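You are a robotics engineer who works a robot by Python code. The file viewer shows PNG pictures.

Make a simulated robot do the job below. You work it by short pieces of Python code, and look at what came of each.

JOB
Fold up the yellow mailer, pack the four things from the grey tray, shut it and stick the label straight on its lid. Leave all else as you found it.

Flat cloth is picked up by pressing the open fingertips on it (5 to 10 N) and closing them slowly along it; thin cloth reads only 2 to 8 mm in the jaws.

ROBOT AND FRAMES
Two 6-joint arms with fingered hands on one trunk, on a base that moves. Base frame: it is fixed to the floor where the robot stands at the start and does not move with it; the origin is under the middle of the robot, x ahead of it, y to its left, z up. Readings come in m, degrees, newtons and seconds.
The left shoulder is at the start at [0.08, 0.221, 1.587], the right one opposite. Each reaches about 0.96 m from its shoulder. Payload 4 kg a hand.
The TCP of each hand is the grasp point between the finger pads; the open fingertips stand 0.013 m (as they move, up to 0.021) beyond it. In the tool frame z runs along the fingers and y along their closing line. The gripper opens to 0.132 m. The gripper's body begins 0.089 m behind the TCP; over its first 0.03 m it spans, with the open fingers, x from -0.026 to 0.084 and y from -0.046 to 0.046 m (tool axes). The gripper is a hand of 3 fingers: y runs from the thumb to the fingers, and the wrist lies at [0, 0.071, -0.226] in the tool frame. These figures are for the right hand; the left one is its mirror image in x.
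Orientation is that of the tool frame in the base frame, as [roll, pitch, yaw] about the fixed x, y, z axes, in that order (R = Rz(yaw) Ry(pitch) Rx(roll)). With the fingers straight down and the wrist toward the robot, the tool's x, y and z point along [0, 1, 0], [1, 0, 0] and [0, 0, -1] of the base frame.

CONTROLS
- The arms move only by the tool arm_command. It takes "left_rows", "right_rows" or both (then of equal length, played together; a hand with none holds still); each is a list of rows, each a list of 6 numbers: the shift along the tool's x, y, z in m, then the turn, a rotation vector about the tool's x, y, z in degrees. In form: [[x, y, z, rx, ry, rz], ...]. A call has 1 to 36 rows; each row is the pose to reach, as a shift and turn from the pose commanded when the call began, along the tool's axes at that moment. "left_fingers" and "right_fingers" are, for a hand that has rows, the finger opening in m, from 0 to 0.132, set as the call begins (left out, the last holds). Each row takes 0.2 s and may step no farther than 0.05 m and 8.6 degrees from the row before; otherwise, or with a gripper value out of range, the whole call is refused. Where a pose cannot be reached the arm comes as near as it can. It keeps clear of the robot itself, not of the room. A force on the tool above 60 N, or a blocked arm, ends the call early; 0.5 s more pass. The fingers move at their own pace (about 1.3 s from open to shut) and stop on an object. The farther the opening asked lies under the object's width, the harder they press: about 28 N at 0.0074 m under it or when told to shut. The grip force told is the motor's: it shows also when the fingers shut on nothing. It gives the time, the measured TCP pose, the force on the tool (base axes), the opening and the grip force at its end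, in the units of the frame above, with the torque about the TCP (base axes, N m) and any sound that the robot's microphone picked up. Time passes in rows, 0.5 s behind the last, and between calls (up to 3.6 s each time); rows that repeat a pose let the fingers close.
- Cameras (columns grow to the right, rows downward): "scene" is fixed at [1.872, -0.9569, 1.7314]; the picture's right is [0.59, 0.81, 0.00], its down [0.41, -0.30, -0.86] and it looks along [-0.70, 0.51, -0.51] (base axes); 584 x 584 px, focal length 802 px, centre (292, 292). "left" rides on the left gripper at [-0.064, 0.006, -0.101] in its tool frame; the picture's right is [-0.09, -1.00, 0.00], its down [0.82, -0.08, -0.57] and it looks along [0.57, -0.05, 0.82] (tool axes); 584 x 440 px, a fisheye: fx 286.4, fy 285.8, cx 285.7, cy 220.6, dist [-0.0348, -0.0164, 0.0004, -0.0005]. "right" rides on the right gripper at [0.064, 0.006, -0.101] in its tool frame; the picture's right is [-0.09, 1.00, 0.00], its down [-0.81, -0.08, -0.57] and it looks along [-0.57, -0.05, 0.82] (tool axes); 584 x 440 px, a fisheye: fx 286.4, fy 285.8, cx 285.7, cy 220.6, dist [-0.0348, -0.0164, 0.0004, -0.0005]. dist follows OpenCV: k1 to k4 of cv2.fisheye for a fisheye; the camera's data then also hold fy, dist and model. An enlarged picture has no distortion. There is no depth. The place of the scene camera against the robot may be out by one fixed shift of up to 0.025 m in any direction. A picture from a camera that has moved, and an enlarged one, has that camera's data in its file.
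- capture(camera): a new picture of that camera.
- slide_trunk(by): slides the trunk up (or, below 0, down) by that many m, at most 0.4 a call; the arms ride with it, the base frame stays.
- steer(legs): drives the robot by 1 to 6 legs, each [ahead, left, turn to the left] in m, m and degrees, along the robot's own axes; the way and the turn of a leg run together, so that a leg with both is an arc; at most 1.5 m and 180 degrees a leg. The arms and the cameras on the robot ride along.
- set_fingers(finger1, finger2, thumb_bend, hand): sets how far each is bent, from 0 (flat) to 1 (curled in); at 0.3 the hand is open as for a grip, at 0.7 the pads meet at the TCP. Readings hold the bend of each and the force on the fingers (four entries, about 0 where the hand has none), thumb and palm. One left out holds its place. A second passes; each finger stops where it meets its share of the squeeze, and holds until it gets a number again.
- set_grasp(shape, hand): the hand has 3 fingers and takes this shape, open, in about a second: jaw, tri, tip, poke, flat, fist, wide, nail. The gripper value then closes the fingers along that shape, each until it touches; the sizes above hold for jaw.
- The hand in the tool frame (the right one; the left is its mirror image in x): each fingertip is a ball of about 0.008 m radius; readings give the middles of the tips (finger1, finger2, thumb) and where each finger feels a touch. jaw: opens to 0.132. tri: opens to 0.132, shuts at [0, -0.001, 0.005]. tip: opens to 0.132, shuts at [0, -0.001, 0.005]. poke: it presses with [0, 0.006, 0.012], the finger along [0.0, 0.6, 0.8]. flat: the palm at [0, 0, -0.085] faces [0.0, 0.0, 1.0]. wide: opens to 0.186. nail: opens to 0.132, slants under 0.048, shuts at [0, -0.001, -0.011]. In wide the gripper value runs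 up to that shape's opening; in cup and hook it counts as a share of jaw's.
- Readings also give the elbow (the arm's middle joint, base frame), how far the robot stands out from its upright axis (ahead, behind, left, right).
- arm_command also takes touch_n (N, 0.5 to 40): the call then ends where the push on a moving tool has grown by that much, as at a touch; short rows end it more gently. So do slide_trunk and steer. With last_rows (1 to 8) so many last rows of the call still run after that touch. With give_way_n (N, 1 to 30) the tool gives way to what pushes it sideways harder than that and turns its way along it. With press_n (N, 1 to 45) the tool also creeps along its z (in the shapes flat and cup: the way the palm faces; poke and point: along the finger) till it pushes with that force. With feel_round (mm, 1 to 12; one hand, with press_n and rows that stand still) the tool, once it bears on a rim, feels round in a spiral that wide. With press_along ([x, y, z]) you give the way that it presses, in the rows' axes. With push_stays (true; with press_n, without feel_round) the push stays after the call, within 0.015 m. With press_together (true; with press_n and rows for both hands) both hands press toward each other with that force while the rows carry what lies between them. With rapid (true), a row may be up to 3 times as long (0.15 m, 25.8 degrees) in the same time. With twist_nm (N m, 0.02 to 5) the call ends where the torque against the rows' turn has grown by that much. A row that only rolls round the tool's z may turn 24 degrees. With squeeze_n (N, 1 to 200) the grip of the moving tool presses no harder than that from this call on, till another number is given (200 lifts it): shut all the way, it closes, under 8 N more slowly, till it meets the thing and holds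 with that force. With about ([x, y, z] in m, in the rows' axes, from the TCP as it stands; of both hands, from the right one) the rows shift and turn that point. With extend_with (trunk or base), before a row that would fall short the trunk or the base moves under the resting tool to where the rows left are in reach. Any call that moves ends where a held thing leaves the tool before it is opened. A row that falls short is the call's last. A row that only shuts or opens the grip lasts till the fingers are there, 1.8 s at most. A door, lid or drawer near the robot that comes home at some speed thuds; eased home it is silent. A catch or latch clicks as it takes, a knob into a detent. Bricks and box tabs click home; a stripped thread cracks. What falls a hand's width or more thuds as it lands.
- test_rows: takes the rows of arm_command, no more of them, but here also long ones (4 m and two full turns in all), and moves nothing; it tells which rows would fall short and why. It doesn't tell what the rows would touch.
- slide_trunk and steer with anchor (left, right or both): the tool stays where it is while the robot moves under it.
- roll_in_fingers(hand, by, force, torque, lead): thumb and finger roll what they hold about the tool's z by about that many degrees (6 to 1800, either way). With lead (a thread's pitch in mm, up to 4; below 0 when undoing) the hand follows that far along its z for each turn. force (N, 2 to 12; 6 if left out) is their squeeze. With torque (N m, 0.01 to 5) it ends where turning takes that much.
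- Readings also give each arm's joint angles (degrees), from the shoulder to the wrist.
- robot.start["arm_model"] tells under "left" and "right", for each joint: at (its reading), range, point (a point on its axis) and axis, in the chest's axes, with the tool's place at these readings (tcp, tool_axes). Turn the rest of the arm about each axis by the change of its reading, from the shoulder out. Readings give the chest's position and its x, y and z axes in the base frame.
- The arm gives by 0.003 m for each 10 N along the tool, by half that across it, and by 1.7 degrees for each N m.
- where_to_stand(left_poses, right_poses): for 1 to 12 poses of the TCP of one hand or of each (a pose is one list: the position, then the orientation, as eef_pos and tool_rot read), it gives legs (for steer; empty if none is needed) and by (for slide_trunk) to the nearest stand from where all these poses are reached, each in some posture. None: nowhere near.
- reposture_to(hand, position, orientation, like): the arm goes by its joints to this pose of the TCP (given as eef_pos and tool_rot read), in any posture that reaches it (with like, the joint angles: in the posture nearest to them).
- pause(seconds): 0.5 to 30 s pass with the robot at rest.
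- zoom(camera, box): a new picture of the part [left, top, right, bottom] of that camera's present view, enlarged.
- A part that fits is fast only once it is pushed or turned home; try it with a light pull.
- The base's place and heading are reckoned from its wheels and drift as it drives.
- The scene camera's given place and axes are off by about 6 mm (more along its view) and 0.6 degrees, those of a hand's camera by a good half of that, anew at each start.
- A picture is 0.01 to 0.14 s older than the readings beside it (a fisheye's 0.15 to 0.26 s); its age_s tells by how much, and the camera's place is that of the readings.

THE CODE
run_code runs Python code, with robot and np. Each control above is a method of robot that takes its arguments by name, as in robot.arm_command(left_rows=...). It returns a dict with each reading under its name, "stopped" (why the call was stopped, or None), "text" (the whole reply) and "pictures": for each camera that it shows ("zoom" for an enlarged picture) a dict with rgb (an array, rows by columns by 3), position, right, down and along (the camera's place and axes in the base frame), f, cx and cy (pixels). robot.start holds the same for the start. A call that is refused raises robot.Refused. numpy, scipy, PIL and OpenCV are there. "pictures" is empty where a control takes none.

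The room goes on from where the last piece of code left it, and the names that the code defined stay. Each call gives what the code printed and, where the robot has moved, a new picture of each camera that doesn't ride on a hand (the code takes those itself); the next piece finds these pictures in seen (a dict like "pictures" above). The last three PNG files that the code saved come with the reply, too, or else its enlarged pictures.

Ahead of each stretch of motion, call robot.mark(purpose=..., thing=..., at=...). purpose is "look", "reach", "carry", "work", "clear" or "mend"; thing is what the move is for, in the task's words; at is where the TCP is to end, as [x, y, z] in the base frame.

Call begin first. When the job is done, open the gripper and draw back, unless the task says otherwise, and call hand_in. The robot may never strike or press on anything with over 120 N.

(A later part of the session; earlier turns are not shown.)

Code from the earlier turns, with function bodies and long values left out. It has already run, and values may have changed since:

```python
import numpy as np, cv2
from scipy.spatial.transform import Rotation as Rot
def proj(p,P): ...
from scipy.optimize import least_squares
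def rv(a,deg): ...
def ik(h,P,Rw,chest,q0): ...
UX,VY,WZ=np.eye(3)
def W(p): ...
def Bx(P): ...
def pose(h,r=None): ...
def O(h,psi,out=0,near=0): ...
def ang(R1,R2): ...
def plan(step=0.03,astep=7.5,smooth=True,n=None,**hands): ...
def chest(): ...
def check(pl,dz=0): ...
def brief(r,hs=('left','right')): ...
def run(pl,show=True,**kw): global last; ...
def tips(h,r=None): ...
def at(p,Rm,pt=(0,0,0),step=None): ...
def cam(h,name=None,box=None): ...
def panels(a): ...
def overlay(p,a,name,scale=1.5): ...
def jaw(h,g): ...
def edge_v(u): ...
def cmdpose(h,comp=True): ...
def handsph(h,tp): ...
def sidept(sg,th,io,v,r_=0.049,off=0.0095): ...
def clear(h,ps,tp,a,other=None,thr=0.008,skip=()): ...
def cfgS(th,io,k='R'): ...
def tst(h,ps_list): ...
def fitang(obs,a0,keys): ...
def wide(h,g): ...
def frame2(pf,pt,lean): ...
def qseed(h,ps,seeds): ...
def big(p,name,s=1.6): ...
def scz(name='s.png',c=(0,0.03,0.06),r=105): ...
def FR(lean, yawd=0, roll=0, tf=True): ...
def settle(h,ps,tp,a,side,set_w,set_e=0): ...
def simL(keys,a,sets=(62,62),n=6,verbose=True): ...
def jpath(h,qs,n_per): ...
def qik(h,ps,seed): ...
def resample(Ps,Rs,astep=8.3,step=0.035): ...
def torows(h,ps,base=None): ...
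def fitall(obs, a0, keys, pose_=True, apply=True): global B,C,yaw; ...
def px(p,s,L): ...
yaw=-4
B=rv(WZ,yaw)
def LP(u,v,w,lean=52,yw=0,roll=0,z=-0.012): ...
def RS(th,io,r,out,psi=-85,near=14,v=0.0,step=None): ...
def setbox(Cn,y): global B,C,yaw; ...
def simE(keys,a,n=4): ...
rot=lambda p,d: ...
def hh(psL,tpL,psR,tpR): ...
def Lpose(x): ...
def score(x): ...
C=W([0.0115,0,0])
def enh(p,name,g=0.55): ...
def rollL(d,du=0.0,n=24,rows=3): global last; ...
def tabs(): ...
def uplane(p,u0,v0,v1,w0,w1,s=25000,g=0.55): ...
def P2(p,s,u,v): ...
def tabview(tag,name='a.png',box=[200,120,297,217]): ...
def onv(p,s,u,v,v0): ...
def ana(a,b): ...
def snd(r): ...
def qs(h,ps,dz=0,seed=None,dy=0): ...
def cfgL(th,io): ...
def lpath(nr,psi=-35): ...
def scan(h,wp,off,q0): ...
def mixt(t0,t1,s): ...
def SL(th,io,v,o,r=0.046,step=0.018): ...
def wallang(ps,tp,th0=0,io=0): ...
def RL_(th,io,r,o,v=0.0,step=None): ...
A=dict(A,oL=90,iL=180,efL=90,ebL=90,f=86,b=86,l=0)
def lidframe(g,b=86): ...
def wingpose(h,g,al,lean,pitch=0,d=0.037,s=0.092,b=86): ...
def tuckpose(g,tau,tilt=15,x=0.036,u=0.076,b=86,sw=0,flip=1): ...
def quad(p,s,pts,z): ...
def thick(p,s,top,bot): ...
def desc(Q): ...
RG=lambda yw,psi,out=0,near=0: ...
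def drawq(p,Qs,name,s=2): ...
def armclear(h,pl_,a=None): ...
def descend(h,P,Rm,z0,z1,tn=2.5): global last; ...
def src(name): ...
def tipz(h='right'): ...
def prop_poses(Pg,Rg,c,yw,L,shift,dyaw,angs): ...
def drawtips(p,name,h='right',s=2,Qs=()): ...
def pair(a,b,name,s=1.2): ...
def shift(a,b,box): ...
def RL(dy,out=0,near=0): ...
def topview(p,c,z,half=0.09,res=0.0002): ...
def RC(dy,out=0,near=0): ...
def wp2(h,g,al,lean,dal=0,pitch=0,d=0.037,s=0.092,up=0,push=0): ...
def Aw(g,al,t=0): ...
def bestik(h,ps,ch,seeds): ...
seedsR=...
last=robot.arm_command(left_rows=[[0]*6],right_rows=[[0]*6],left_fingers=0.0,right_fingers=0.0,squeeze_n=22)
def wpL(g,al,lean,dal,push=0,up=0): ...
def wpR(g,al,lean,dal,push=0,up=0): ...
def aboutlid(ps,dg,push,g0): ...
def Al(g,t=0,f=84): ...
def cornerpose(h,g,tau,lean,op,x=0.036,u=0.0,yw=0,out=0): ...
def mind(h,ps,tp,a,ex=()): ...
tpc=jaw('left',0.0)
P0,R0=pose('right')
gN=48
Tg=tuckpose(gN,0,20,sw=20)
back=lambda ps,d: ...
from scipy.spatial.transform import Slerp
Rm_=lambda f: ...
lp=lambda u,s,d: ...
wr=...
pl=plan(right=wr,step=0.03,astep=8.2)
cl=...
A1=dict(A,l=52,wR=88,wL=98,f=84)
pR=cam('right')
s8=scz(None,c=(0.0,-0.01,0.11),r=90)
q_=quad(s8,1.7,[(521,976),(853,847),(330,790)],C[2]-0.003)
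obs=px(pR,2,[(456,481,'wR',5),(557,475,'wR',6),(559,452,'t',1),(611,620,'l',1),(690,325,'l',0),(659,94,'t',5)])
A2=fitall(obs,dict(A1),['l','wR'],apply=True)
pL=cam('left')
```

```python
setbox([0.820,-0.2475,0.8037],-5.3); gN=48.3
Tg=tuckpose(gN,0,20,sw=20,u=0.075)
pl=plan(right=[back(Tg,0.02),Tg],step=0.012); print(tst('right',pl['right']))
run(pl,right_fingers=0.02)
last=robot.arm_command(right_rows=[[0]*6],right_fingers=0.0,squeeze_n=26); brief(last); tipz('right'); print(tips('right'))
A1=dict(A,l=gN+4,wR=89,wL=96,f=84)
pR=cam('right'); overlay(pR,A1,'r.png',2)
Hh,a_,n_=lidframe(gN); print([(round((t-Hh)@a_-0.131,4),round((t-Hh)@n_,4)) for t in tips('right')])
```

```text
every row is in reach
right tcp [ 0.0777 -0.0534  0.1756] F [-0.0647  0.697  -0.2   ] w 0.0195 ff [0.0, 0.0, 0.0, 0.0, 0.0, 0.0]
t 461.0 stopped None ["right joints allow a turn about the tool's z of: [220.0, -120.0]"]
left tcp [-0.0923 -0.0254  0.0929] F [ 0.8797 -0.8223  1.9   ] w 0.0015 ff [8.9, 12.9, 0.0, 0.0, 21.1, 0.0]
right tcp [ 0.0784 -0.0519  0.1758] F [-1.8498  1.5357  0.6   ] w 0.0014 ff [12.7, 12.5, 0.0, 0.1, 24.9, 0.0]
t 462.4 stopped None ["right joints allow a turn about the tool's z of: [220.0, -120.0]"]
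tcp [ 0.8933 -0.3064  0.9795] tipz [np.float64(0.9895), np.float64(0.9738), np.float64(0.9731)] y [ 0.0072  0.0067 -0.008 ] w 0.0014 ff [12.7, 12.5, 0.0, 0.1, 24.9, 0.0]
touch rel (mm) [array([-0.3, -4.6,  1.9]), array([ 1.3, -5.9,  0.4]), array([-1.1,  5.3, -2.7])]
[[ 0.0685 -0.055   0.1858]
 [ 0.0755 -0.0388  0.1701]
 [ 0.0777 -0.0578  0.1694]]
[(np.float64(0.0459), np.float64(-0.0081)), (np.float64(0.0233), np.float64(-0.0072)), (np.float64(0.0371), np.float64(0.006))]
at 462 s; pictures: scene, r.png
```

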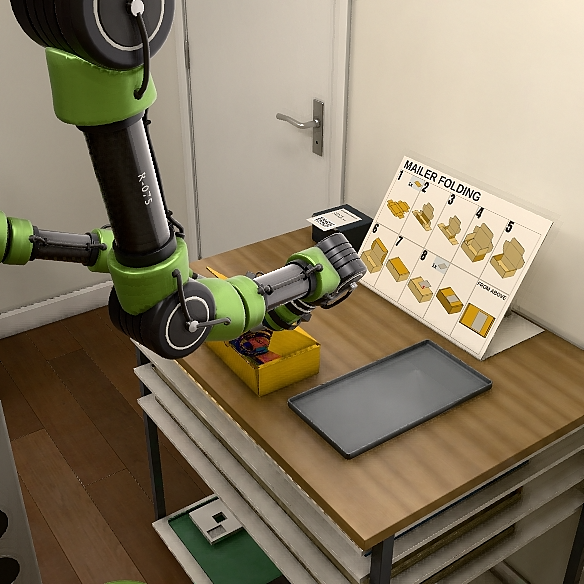

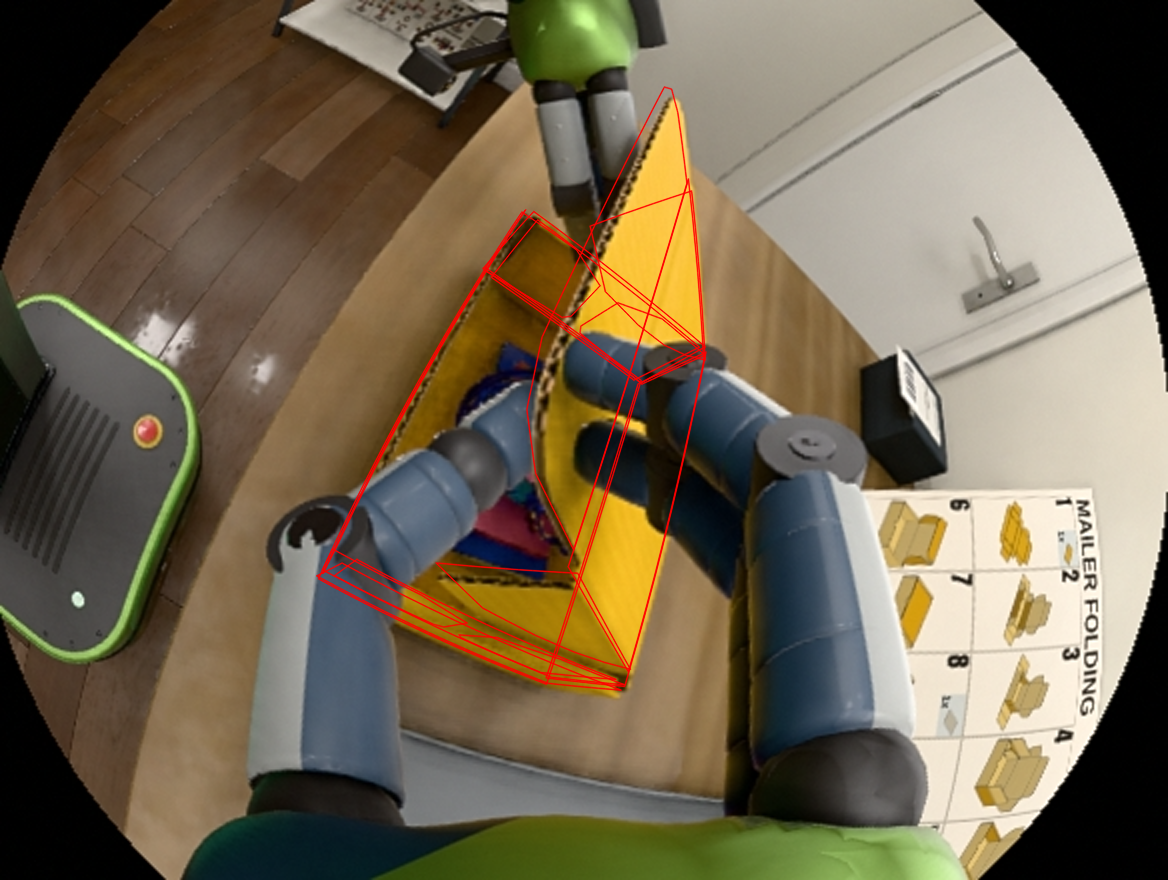

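```python
cp,cR=chest(); ch9=(cp+[0,0,-0.09],cR)
def bstop(psi,out,near,u,w,gap=0.0):
    Rm=O('left',psi,out,near); Tl=np.array([B.T@Rm@np.array(t) for t in tpc]); i=Tl[:,1].argmin()
    return at([u,0.0673+w*0.07+0.001+0.0085+gap,w],Rm,tpc[i])
for cand in ((-85,30,-10,-0.05,0.048),(-85,30,-16,-0.035,0.048),(-90,35,-16,-0.03,0.048),(-90,20,-18,-0.02,0.048),(-100,35,-14,-0.03,0.048),(-80,40,-18,-0.03,0.048)):
    ps=bstop(*cand); q,e,mg=ik('left',*ps,ch9,[0,20,0,60,-20,-70,-100])
    print(cand,np.round(q),round(e,4),clear('left',ps,tpc,Al(30,40),thr=0.02),'|',hh(ps,tpc,cornerpose('right',35,42,5,0.036,u=-0.01),jaw('right',0.036)))
for g,tau,lean in ((35,42,5),(52,80,20),(64,103,35),(73,98,38)):
    ps=cornerpose('right',g,tau,lean,0.036,u=-0.015); print(g,tau,lean,bestik('right',ps,ch9,seedsR))
```

```text
(-85, 30, -10, -0.05, 0.048) [ -2.  28.   0.  53. -10. -87. -96.] 0.0 f1d/b:1 f1d/l:2 f1T/b:2 cam/wL:4 cam/l:4 f1T/l:8 thT/b:15 | (71, 'wrist', 'thp')
(-85, 30, -16, -0.035, 0.048) [ -4.  34.   0.  41. -10. -88. -94.] 0.0 f1T/b:2 f1d/b:2 f1d/l:3 f1T/l:8 cam/wL:9 cam/l:10 thT/b:14 | (74, 'cam', 'thT')
(-90, 35, -16, -0.03, 0.048) [ -2.  36.   0.  36.  -6. -88. -91.] 0.0 f1T/b:2 f1d/b:3 f1d/l:3 cam/wL:7 cam/l:8 f1T/l:8 thp/b:11 | (74, 'cam', 'thT')
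(-90, 20, -18, -0.02, 0.048) [ -9.  40.   0.  31. -18. -91. -85.] 0.0 f1T/b:2 f1d/b:3 f1d/l:4 f1T/l:8 thT/b:12 thd/b:13 thp/l:14 | (43, 'cam', 'thT')
(-100, 35, -14, -0.03, 0.048) [ -2.  37.   0.  33.  -5. -91. -84.] 0.0 thp/b:1 f1T/b:2 thp/ebL:3 f1d/b:4 thp/l:4 f1d/l:4 thd/b:5 | (64, 'cam', 'thT')
(-80, 40, -18, -0.03, 0.048) [  -0.   35.    0.   36.   -0.  -83. -101.] 0.0 f1T/b:2 f1d/b:2 f1d/l:2 cam/wL:7 cam/l:7 f1T/l:8 thT/b:14 | (92, 'cam', 'thT')
35 42 5 (array([ -48.,   14.,    0.,   97.,  -34.,  -81., -132.]), np.float64(0.0), 34)
52 80 20 (array([ -58.,    5.,    0.,   94.,  -54.,  -71., -113.]), np.float64(0.0), 44)
64 103 35 (array([-64.,   2.,   0.,  84., -75., -67., -92.]), np.float64(0.0), 43)
73 98 38 (array([-66.,   2.,   0.,  79., -80., -68., -85.]), np.float64(0.0), 41)
at 462 s; pictures: none, as the robot has not moved
```

```python
BS=(-85,30,-17,-0.032,0.047)
Bs=bstop(*BS,gap=0.008); Bh=(Bs[0]+[0,0,0.09],Bs[1])
PL,RLm=pose('left'); slL=Slerp([0,1],Rot.from_matrix([RLm,Bh[1]])); RLf=lambda f: slL([f]).as_matrix()[0]; print(ang(RLm,Bh[1]))
Hh,a_,n_=lidframe(gN)
wl=[(PL-RLm[:,2]*0.004,RLm,0.003),(lp(-0.102,0.127,0.042),RLf(0),0.018),(lp(-0.15,0.146,0.040),RLf(0.05)),(W([-0.165,-0.015,0.15]),RLf(0.4)),(W([-0.115,0.06,0.155]),RLf(0.8)),Bh]
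pL_=plan(left=wl,step=0.032,astep=8)['left']; print(len(pL_))
PR,RR=pose('right')
def rolled(g,tau,lead=0):
    Hh,a_,n_=lidframe(gN); Kc=W(Hh+0.131*a_); ax=B[:,0]
    R1=rv(ax,tau); pt=PR+RR@np.array([0,0,0.004]); pt=Kc+R1@(pt-Kc); Rm=rv(ax,tau+lead)@RR
    R2=rv(ax,g-gN); Hw=W(Hh); pt=Hw+R2@(pt-Hw); Rm=R2@Rm
    return (pt-Rm@np.array([0,0,0.004]),Rm)
taus=[0]*5+[2,7,13,20,28,36,44,52,60,68,75,80,82]
N=max(len(taus),len(pL_)); taus+= [taus[-1]]*(N-len(taus))
pL_=plan(left=wl,step=0.032,astep=8,n=N)['left'] if False else pL_+[pL_[-1]]*(N-len(pL_))
gs=[gN-5.3*t/82 for t in taus]
pR_=[rolled(g,t,min(3,t*0.15)) for g,t in zip(gs,taus)]
pl={'left':pL_,'right':pR_}; check(pl)
q=last['right_joint angles']
for i in range(N):
    a=dict(Al(gs[i],taus[i]),wL=89 if i>1 else 96); q,e,mg=ik('right',*pR_[i],chest(),q)
    print(taus[i],np.round(q[4:]),'|',clear('left',pL_[i],jaw('left',min(0.026,0.012*(i+1))),a,other=('right',pR_[i],jaw('right',0)),thr=0.008),'|',clear('right',pR_[i],jaw('right',0),a,thr=0.008,skip=('f1T','f2T','thT')))
```

```text
66.4838798554115
14
left rows 18 err 0.0 min margin (23, array([  2.,  21.,   0.,  66., -11., -92., -97.])) end [ -4.  38.   0.  33. -10. -85. -93.]
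right rows 18 err 0.0 min margin (11, array([ -10.,    2.,    0.,   82.,   35., -104.,  -43.])) end [-22. -17.   0.  80.  44. -12. -94.]
every row is in reach
left fingertips at the last pose, as now bent (base frame): [[0.793, -0.157, 0.941], [0.8, -0.134, 0.936], [0.783, -0.145, 0.933]]
right fingertips at the last pose, as now bent (base frame): [[0.883, -0.316, 0.94], [0.892, -0.298, 0.954], [0.894, -0.301, 0.935]]
0 [  35. -104.  -43.] | f2T/wL:4 thT/wL:5 f1T/wL:8 | thd/t:1
0 [  35. -104.  -43.] | f2T/wL:8 | thd/t:1
0 [  35. -104.  -43.] |  | thd/t:1
0 [  35. -104.  -43.] |  | thd/t:1
0 [  35. -104.  -43.] |  | thd/t:1
2 [  35. -103.  -44.] |  | thd/t:1
7 [ 33. -98. -46.] |  | thd/t:1
13 [ 31. -93. -49.] |  | thd/t:1
20 [ 29. -85. -51.] |  | thd/t:1
28 [ 28. -77. -54.] |  | thd/t:1
36 [ 27. -68. -57.] |  | thd/t:1
44 [ 26. -59. -60.] |  | thd/t:1
52 [ 25. -49. -63.] |  | thd/t:1
60 [ 25. -39. -67.] |  | thd/t:1
68 [ 27. -29. -72.] |  | thd/t:1
75 [ 31. -20. -78.] |  | thd/t:1 thd/wR:8
80 [ 38. -14. -88.] |  | thd/t:1 thd/wR:4
82 [ 44. -12. -94.] |  | thd/t:1 thd/wR:2
at 462 s; pictures: scene
```

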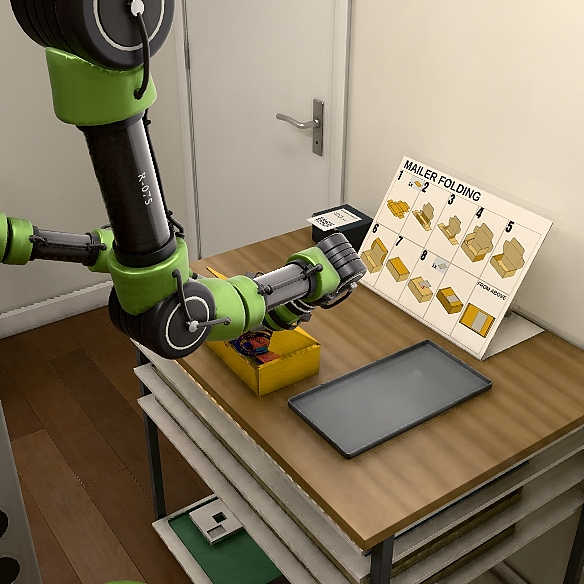

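```python
robot.mark(purpose='work',thing="fold the front flap of the mailer's lid",at=[float(x) for x in pR_[-1][0]])
run(pl,left_fingers=0.026); tipz('right'); print(tips('right'),last['right_ft_torque'])
A1=Al(43,82)
pR=cam('right'); overlay(pR,A1,'r.png',2); pL=cam('left'); overlay(pL,A1,'l.png',2)
s8=scz(None,c=(0.0,-0.01,0.09),r=85); overlay(s8,A1,'s.png',1.7)
```

```text
left tcp [-0.0416  0.1026  0.1343] F [-0.2823  0.8777  0.9   ] w 0.0253 ff [0.0, 0.0, 0.1, 0.0, 1.4, 0.0]
right tcp [ 0.0763 -0.0537  0.1391] F [-0.6395 -1.7666 -0.9   ] w 0.0014 ff [23.2, 6.2, 0.1, 0.0, 29.3, 0.0]
t 466.4 stopped None ["left joints allow a turn about the tool's z of: [70.0, -10.0]", "right joints allow a turn about the tool's z of: [170.0, -10.0]"]
tcp [ 0.891  -0.308   0.9428] tipz [np.float64(0.9448), np.float64(0.951), np.float64(0.936)] y [ 0.0109  0.0021 -0.0074] w 0.0014 ff [23.2, 6.2, 0.1, 0.0, 29.3, 0.0]
touch rel (mm) [array([ 2.4, -4.1,  2.2]), array([ 1.7, -4.2,  1.8]), array([-2.6,  4.9, -2.3])]
[[ 0.0642 -0.0652  0.1411]
 [ 0.0773 -0.0446  0.1473]
 [ 0.0745 -0.0488  0.1323]] [-0.28, 0.32, 0.19]
at 466 s; pictures: scene, r.png, l.png, s.png
```

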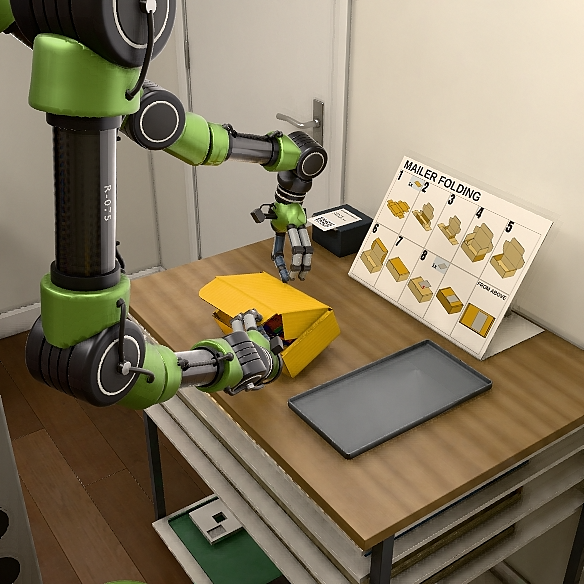

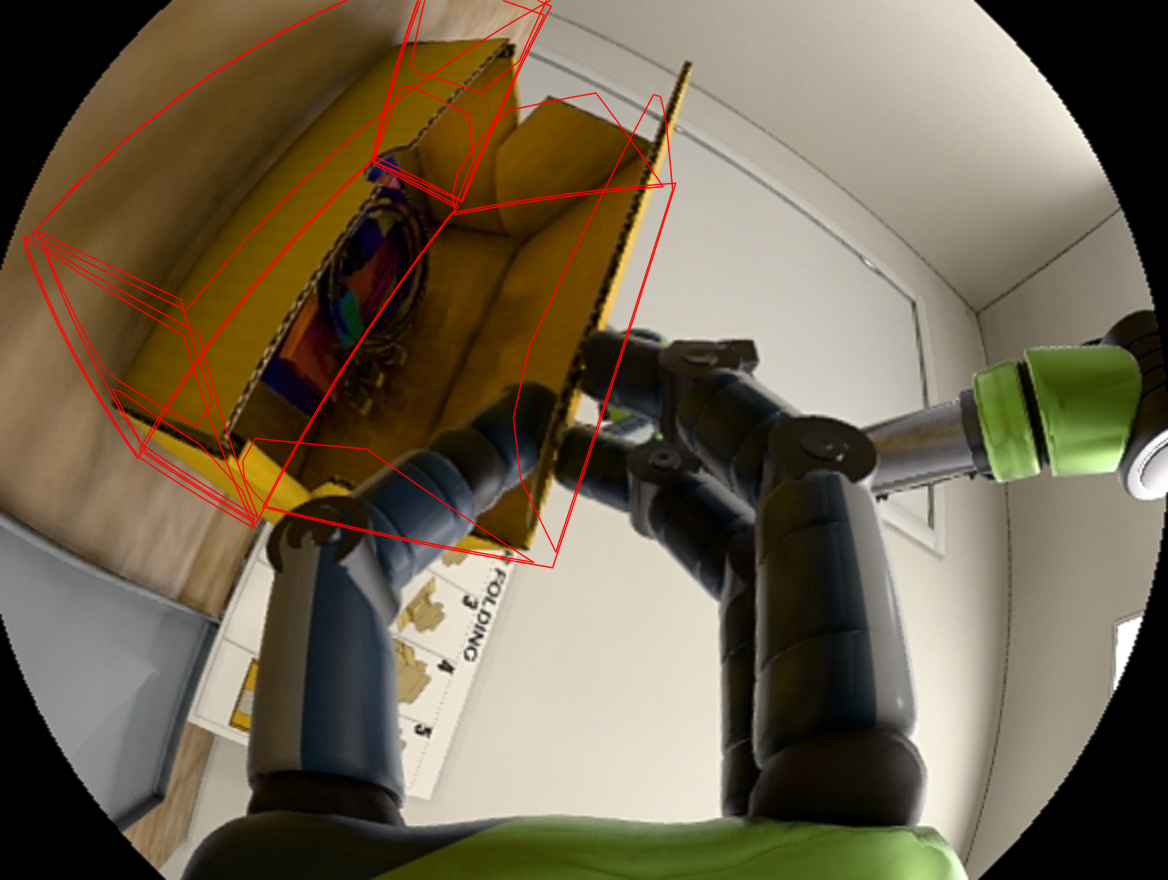

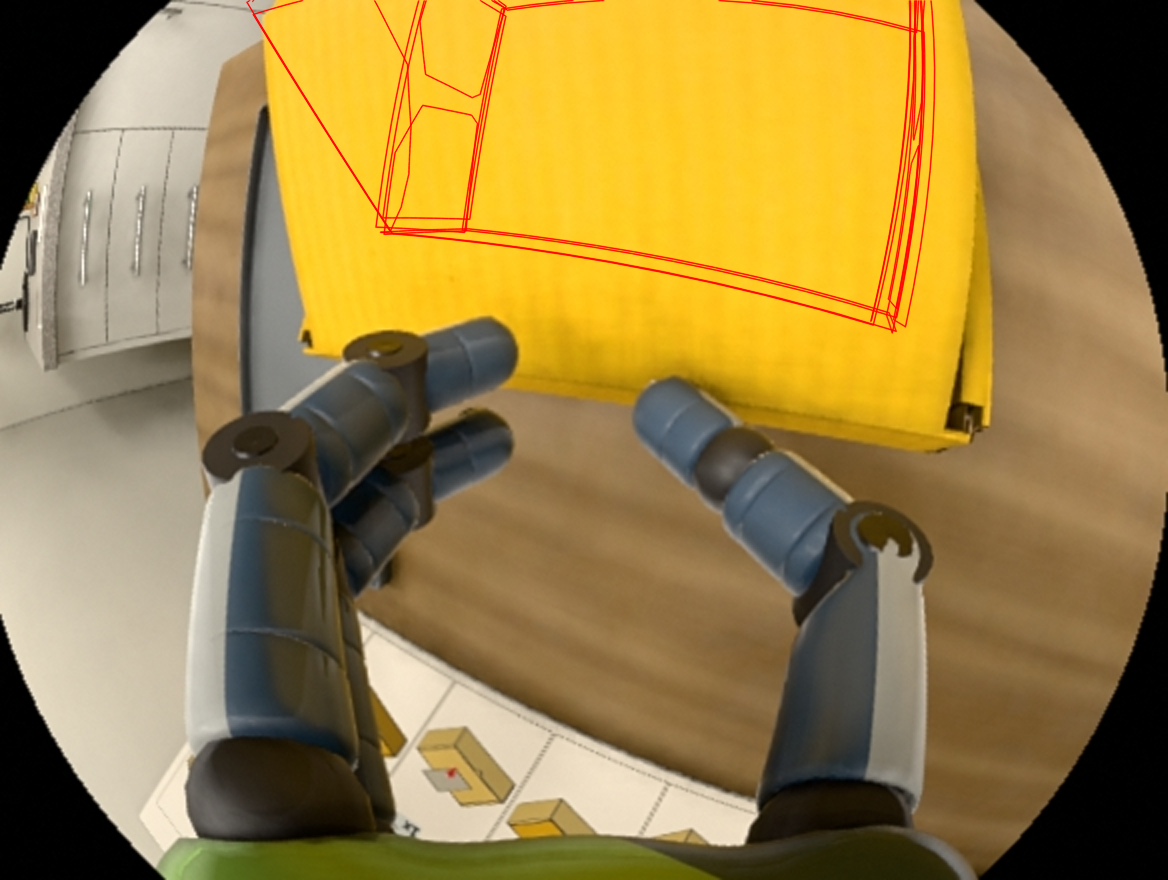

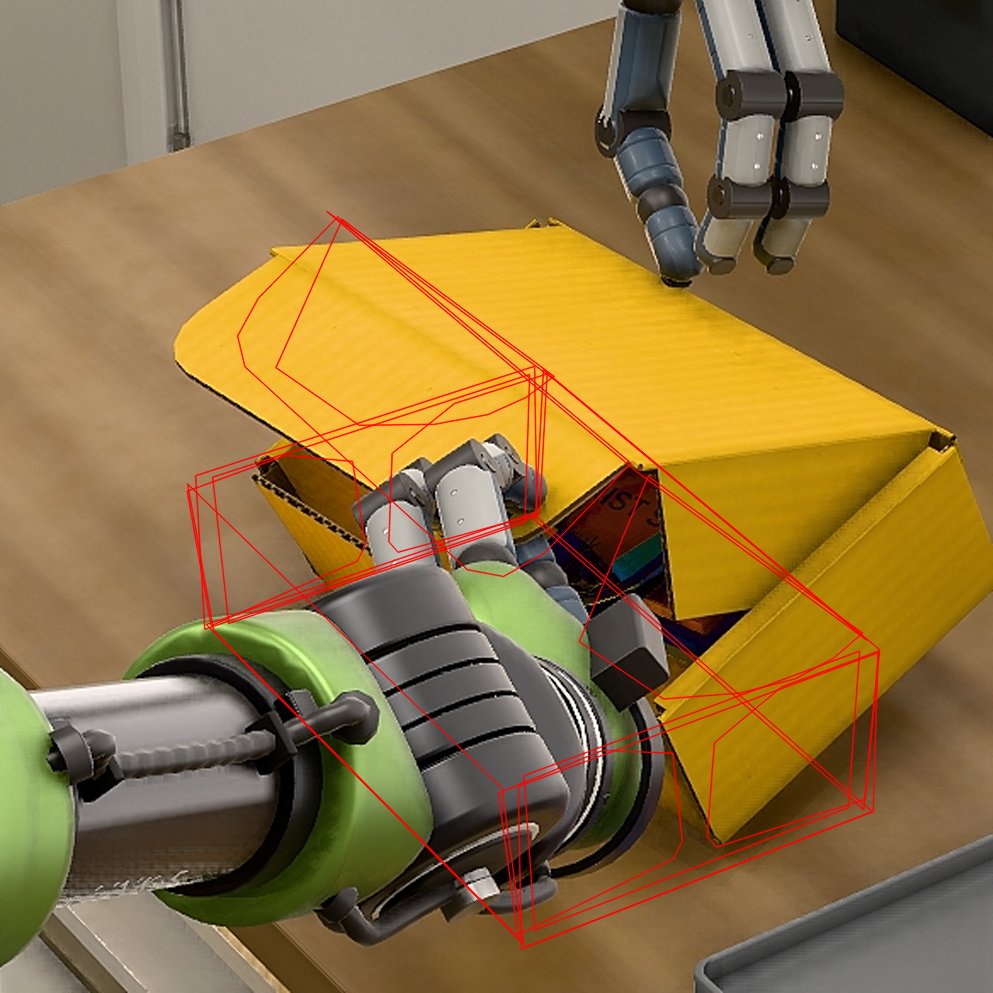

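```python
obs=px(s8,1.7,[(928,433,'l',1),(652,467,'l',2),(273,247,'l',3),(718,843,None,(0.110,-0.0685,-0.003)),(957,447,None,(0.110,0.0685,0.063)),(657,705,None,(0.110,-0.0685,0.063)),(252,478,'f',3),(671,617,'wR',5),(176,358,'t',6)])
obs+=px(pL,2,[(946,432,'l',0)])+px(pR,2,[(549,97,'wL',5),(528,548,'l',2),(689,63,'t',6)])
def fit6(obs,a0,keys,x0):
    def res(x):
        Bc=rv(WZ,x[3])@rv(UX,x[4])@rv(VY,x[5]); P_=panels(dict(a0,**dict(zip(keys,x[6:]))))
        return np.concatenate([(proj(p,x[:3]+Bc@(P_[n][i] if n else np.array(i,float)))-np.array([u,v]))*(1 if p.get('model')=='fisheye' else 0.5) for p,u,v,n,i in obs])
    s=least_squares(res,list(x0)+[a0[k] for k in keys],x_scale=[0.001]*3+[1]*(3+len(keys)),loss='soft_l1'); x=s.x
    print(np.round(x[:3],4),np.round(x[3:6],1),dict(zip(keys,np.round(x[6:],1))),np.round(s.fun,1))
    return x[:3],rv(WZ,x[3])@rv(UX,x[4])@rv(VY,x[5]),dict(a0,**dict(zip(keys,x[6:])))
Ct,Bt,At=fit6(obs,Al(55,35),['l','t'],[0.83,-0.18,0.835,-5,28,0])
Pn={k:Ct+v@Bt.T for k,v in panels(At).items()}
print('lid',np.round(Pn['l'],4)); print('base',np.round(Pn['base'],4))
P0,R0=pose('left'); print([np.round(P0+R0@np.array(t),4) for t in last['left_fingertips']],last.get('left_touch'))
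z=cam('right',None,[110,30,280,230]); enh(z,'r.png',0.6)
```

```text
[ 0.8116 -0.191   0.8328] [ 3.7 19.  -2.1] {'l': np.float64(58.2), 't': np.float64(35.6)} [ 3.5 -0.1 -0.5 -0.2  0.1  1.3 -0.   0.2  0.4  0.   2.1  1.2 -0.7 -3.4  2.  -0.4  0.6 -0.9 -0.8 -0.1  3.8 -1.7  0.3 -2.6 -0.  -1.6]
lid [[ 0.7084 -0.149   0.9103]
 [ 0.904  -0.1387  0.9172]
 [ 0.9093 -0.264   0.9551]
 [ 0.7137 -0.2743  0.9481]]
base [[ 0.707  -0.2603  0.8071]
 [ 0.9245 -0.2487  0.8148]
 [ 0.9162 -0.1217  0.8585]
 [ 0.6987 -0.1332  0.8508]]
[array([ 0.8063, -0.1548,  0.9479]), array([ 0.8105, -0.1318,  0.9417]), array([ 0.7722, -0.1423,  0.9242])] [None, None, [-0.0039, -0.0236, 0.0149]]
at 466 s; pictures: r.png
```

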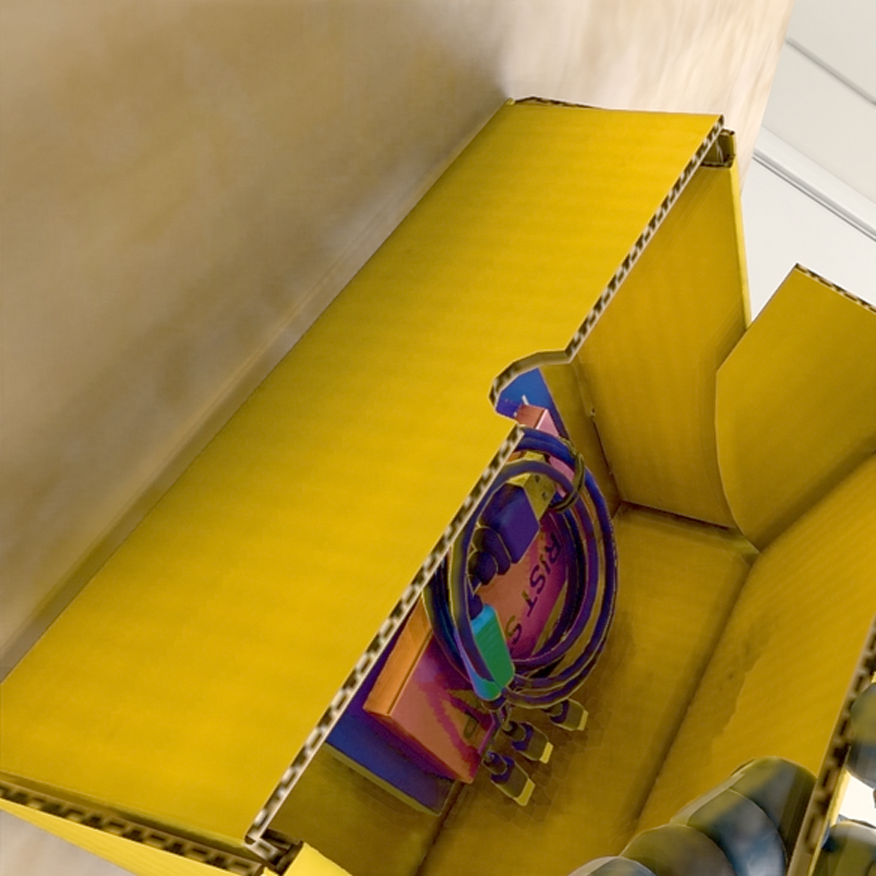

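```python
robot.mark(purpose='mend',thing='set the tipped mailer down again',at=[0.79,-0.185,0.895])
PL,RLm=pose('left'); th=np.array(last['left_fingertips'][2]); T0=PL+RLm@th
PR,RR=pose('right')
K=Pn['l'][3]+(Pn['l'][2]-Pn['l'][3])*0.31; yb=rv(WZ,2.0)
def thumb_at(g,s,lift):
    g=np.radians(g); a=np.array([0,-np.sin(g),np.cos(g)]); n=np.array([0,np.cos(g),np.sin(g)])
    return K+[0,0,lift]+yb@(-(0.131-s)*a+0.0105*n)
print(T0,thumb_at(73,0.002,0))
seq=[(73,0.012,0),(70.5,0.020,0.0005),(66,0.024,0.002),(61,0.025,0.004),(56,0.025,0.006),(51,0.025,0.008),(47,0.025,0.009),(44.5,0.025,0.010)]
pL_=[(thumb_at(*s_)-RLm@th,RLm) for s_ in seq]
pR_=[(PR+[0,0,s_[2]],rv(WZ,0.4*i)@RR) for i,s_ in enumerate(seq)]
pl={'left':pL_,'right':pR_}; check(pl); print([np.round(p_[0],3) for p_ in pL_])
assert 'every row' in robot.test_rows(left_rows=torows('left',pL_),right_rows=torows('right',pR_))['text']
run(pl); tipz('left'); tipz('right'); print(last['right_ft_torque'])
pR=cam('right'); big(pR,'r.png',2); pL=cam('left'); big(pL,'l.png',2)
s8=scz(None,c=(0.0,0.01,0.09),r=85); big(s8,'s.png',1.7)
```

```text
[ 0.7722 -0.1423  0.9242] [ 0.77   -0.1448  0.9226]
left rows 8 err 0.0 min margin (25, array([ -4.,  32.,   0.,  44., -10., -90., -95.])) end [ -4.  28.   0.  44. -10. -87. -94.]
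right rows 8 err 0.0 min margin (49, array([ -20.,  -17.,    0.,   82.,   48.,  -17., -100.])) end [ -20.  -17.    0.   82.   48.  -17. -100.]
every row is in reach
left fingertips at the last pose, as now bent (base frame): [[0.806, -0.204, 0.916], [0.81, -0.181, 0.91], [0.772, -0.191, 0.893]]
right fingertips at the last pose, as now bent (base frame): [[0.881, -0.318, 0.954], [0.894, -0.298, 0.961], [0.893, -0.301, 0.945]]
[array([ 0.786, -0.153,  0.939]), array([ 0.787, -0.162,  0.937]), array([ 0.787, -0.168,  0.932]), array([ 0.787, -0.173,  0.926]), array([ 0.787, -0.177,  0.92 ]), array([ 0.787, -0.181,  0.914]), array([ 0.787, -0.186,  0.908]), array([ 0.787, -0.189,  0.906])]
left tcp [-0.0379  0.0589  0.108 ] F [-2.3742  6.1068  8.7   ] w 0.0259 ff [0.1, 0.0, 0.0, 0.1, 11.1, 0.1]
right tcp [ 0.0788 -0.053   0.1459] F [ 3.3751 -3.9049 -1.1   ] w 0.0013 ff [22.0, 6.0, 0.0, 0.0, 29.4, 0.0]
t 468.7 stopped None ["left joints allow a turn about the tool's z of: [70.0, -30.0]", "right joints allow a turn about the tool's z of: [220.0, -10.0]"]
tcp [ 0.7877 -0.1854  0.9117] tipz [np.float64(0.9215), np.float64(0.9154), np.float64(0.8998)] y [ 0.0209  0.021  -0.0185] w 0.0259 ff [0.1, 0.0, 0.0, 0.1, 11.1, 0.1]
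touch rel (mm) [None, None, array([-5.6, -1. ,  9.2])]
tcp [ 0.8936 -0.3076  0.9496] tipz [np.float64(0.9516), np.float64(0.9578), np.float64(0.943)] y [ 0.0109  0.0021 -0.0076] w 0.0013 ff [22.0, 6.0, 0.0, 0.0, 29.4, 0.0]
touch rel (mm) [array([ 1.4, -5.2,  1.2]), array([ 3.2, -4.6,  0.9]), array([-2.3,  5. ,  0.1])]
[-0.27, 0.21, 0.06]
at 469 s; pictures: scene, r.png, l.png, s.png
```

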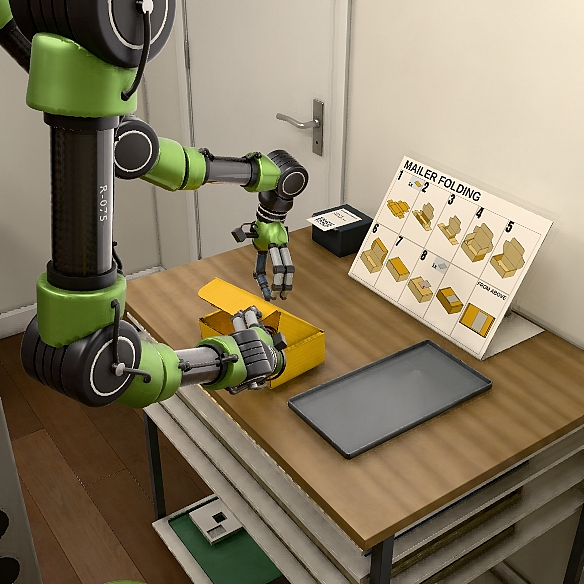

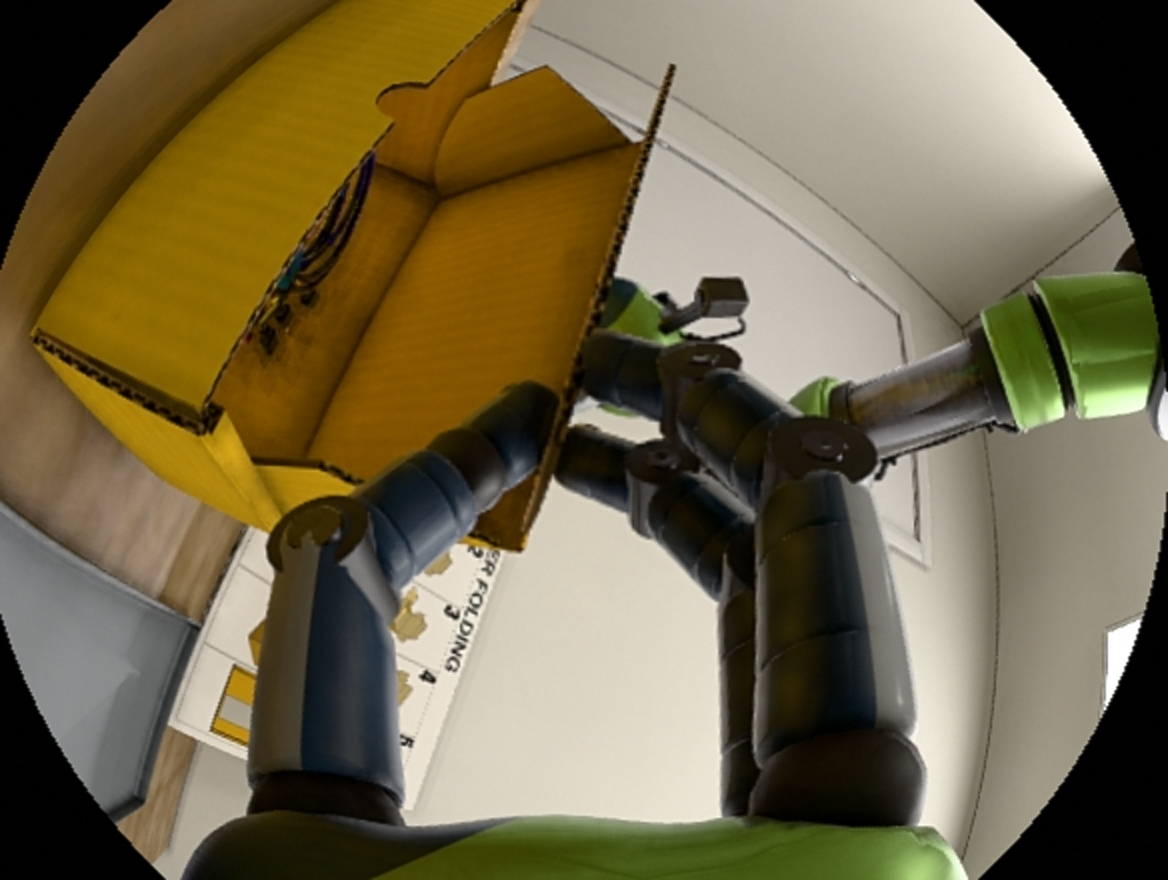

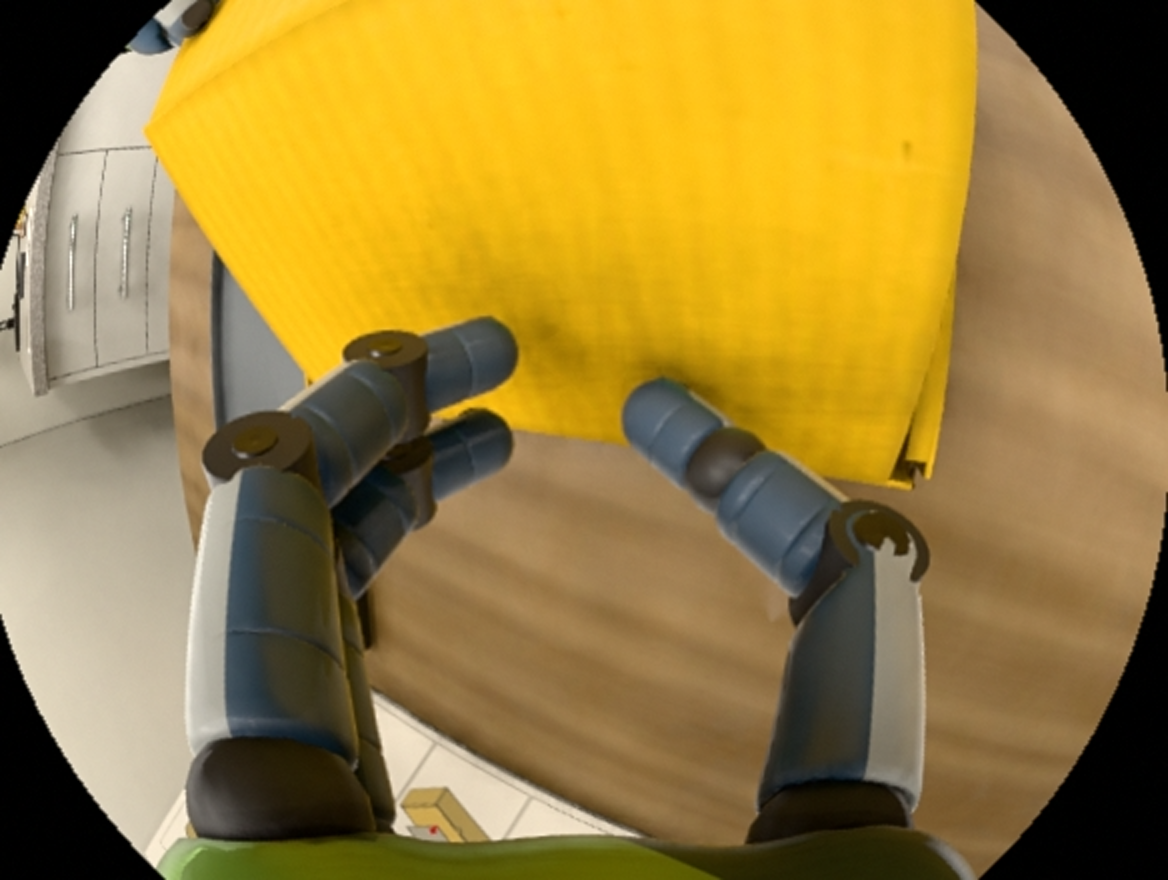

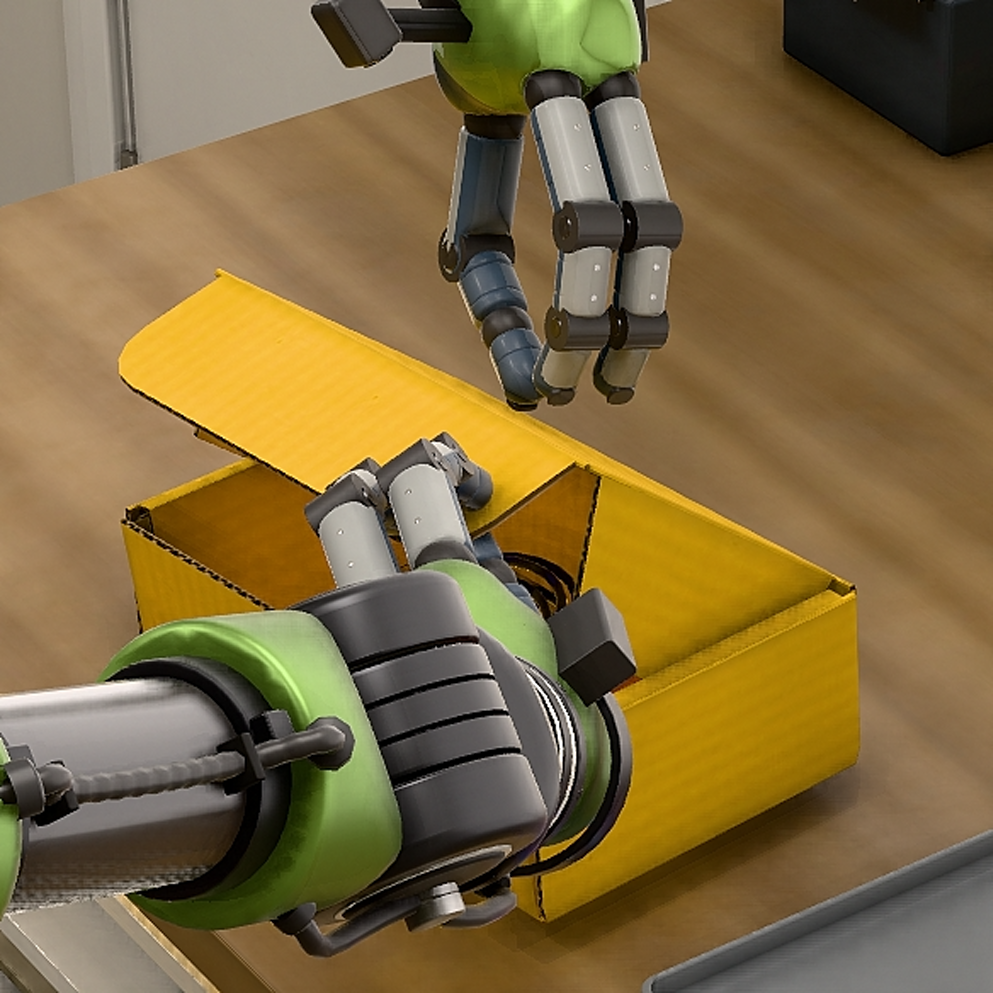

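```python
obs=px(s8,1.7,[(582,465,'l',2),(219,270,'l',3),(545,921,None,(0.110,-0.0685,-0.003)),(857,592,None,(0.110,0.0685,0.063)),(857,765,None,(0.110,0.0685,-0.003)),(124,521,'f',3),(120,370,'t',6),(600,476,'wR',6)])
obs+=px(pL,2,[(888,483,'l',0),(147,130,'l',2)])+px(pR,2,[(549,66,'wL',5),(523,549,'l',2),(674,65,'t',6),(35,335,None,(0.108,-0.0685,-0.002))])
Ct,Bt,At=fit6(obs,Al(48,60),['l','t'],[0.82,-0.23,0.81,0,2,-3])
Pn={k:Ct+v@Bt.T for k,v in panels(At).items()}
print('lid',np.round(Pn['l'],4)); print('base',np.round(Pn['base'],4))
P0,R0=pose('right'); e_=Pn['t'][2]-Pn['t'][1]; e_/=np.linalg.norm(e_); ux=Bt[:,0]
print([(round((P0+R0@np.array(t)-Pn['t'][1])@e_,4),round((P0+R0@np.array(t)-Pn['t'][1])@ux,4)) for t in last['right_fingertips']])
```

```text
[ 0.8233 -0.2417  0.8138] [ 2.9 -0.8 -4.2] {'l': np.float64(55.7), 't': np.float64(52.9)} [ 4.   0.9  0.1  0.7  1.4  0.3  0.9 -0.2  1.6 -0.7  0.8 -2.4  0.3 -1.3  2.3 -1.7 -1.1 -4.6 -0.5 -0.8  0.6 -0.4 -0.  -1.2 -0.2 -1.2  0.5 -4.5]
lid [[ 0.7176 -0.1751  0.8668]
 [ 0.9129 -0.1651  0.881 ]
 [ 0.9121 -0.267   0.9634]
 [ 0.7169 -0.277   0.9491]]
base [[ 0.7181 -0.3145  0.8068]
 [ 0.9353 -0.3034  0.8226]
 [ 0.9285 -0.169   0.8208]
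 [ 0.7113 -0.1801  0.8049]]
[(np.float64(0.0514), np.float64(-0.0295)), (np.float64(0.0316), np.float64(-0.014)), (np.float64(0.0394), np.float64(-0.0164))]
at 469 s; pictures: none, as the robot has not moved
```

```python
PR,RR=pose('right'); PL,RLm=pose('left'); cp,cR=chest()
ux,vy=Bt[:,0],Bt[:,1]; piv=Pn['base'][0]-[0,0,0.003]
Hw=Pn['l'][0]; Kc=Pn['l'][3]
def rotabout(ps,p,ax,deg): Rr=rv(ax,deg); return (p+Rr@(ps[0]-p),Rr@ps[1])
def stepR(f,dt,dg):
    ps=rotabout((PR,RR),Kc,ux,dt*f); ps=rotabout(ps,Hw,ux,dg*f); k=min(1,f*1.6)
    P_,R_=rotabout(ps,piv,vy,4.2*k); return (P_-[0,0,0.002*k],R_)
def stepL(f,dg):
    T=PL+RLm@th; T=Hw+rv(ux,dg*f)@(T-Hw); k=min(1,f*1.6); T=piv+rv(vy,4.2*k)@(T-piv)-[0,0,0.002*k]
    return (T-RLm@th,RLm)
Csave=(C.copy(),yaw); setbox([0.824,-0.2417,0.8037],2.9)
for dz in (0,-0.10,-0.14):
    q=last['right_joint angles']; o=[]
    for f in (0,0.33,0.66,1):
        q,e,mg=ik('right',*stepR(f,26,-9),(cp+[0,0,dz],cR),q); o.append(np.round(q).tolist())
    print(dz,o)
print(clear('right',stepR(1,26,-9),last['right_fingertips'],Al(43,79),thr=0.012))
print(np.round(stepR(1,26,-9)[0]-PR,4),np.round(stepL(1,-9)[0]-PL,4))
```

```text
0 [[-19.0, -17.0, 0.0, 81.0, 50.0, -16.0, -102.0], [-17.0, -15.0, 0.0, 74.0, 91.0, -15.0, -145.0], [-15.0, -11.0, 0.0, 65.0, 123.0, -20.0, -179.0], [-15.0, -9.0, 0.0, 59.0, 139.0, -26.0, -197.0]]
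-0.1 [[-19.0, -23.0, 0.0, 104.0, 26.0, -30.0, -76.0], [-17.0, -22.0, 0.0, 98.0, 43.0, -22.0, -95.0], [-15.0, -21.0, 0.0, 92.0, 70.0, -18.0, -123.0], [-15.0, -19.0, 0.0, 88.0, 94.0, -17.0, -150.0]]
-0.14 [[-19.0, -25.0, 0.0, 112.0, 22.0, -36.0, -72.0], [-17.0, -24.0, 0.0, 107.0, 34.0, -27.0, -85.0], [-15.0, -23.0, 0.0, 101.0, 54.0, -21.0, -106.0], [-15.0, -21.0, 0.0, 97.0, 73.0, -18.0, -128.0]]
f1T/t:-5 f2T/t:-5 thd/wR:-3 thT/t:1 f1d/t:2 f2d/t:3 thd/t:5
[ 0.0092  0.0198 -0.0114] [ 0.0066  0.0047 -0.0048]
at 469 s; pictures: none, as the robot has not moved
```

```python
last=robot.slide_trunk(by=-0.12,anchor='both'); brief(last); tipz('right'); print(np.round(pose('right')[0]-PR,4),np.round(pose('left')[0]-PL,4),last['right_joint angles'],last['right_ft_torque'])
assert not last['stopped']
fs=[0.12,0.28,0.45,0.62,0.78,0.92,1.0]
pR_=[stepR(f,23,-9) for f in fs]
pL_=[stepL(f,-9) for f in fs]
pl={'left':pL_,'right':pR_}; check(pl)
pR=cam('right'); big(pR,'r.png',2); s8=scz(None,c=(0.0,0.01,0.09),r=85); big(s8,'s.png',1.7)
```

```text
left tcp [-0.0327  0.0565  0.108 ] F [ 2.3199  4.2881 14.5   ] w 0.0273 ff [0.0, 0.0, 0.0, 0.0, 13.7, 0.2]
right tcp [ 0.066  -0.0703  0.1478] F [ 0.158  -2.8116  0.1   ] w 0.001 ff [22.6, 4.9, 0.0, 0.0, 30.2, 0.0]
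t 471.1 stopped None []
tcp [ 0.8935 -0.3086  0.9515] tipz [np.float64(0.9535), np.float64(0.9599), np.float64(0.9449)] y [ 0.0109  0.0025 -0.0076] w 0.001 ff [22.6, 4.9, 0.0, 0.0, 30.2, 0.0]
touch rel (mm) [array([ 1.1, -4. ,  0.6]), array([ 2.9, -5.9,  0.9]), array([-1.8,  4.9,  0.2])]
[-0.0001 -0.001   0.0019] [ 0.0008 -0.0015  0.    ] [-19.6, -24.7, 0.0, 108.8, 23.2, -32.7, -73.2] [-0.31, 0.26, 0.08]
left rows 7 err 0.0 min margin (5, array([  -4.,   24.,    0.,   73.,  -10., -110.,  -98.])) end [  -5.   25.    0.   71.  -10. -109.  -97.]
right rows 7 err 0.0 min margin (41, array([-18., -24.,   0., 106.,  28., -30., -78.])) end [ -15.  -21.    0.   95.   70.  -18. -124.]
every row is in reach
left fingertips at the last pose, as now bent (base frame): [[0.813, -0.196, 0.918], [0.817, -0.173, 0.912], [0.778, -0.183, 0.894]]
right fingertips at the last pose, as now bent (base frame): [[0.89, -0.299, 0.941], [0.904, -0.28, 0.952], [0.902, -0.28, 0.936]]
at 471 s; pictures: scene, r.png, s.png
```

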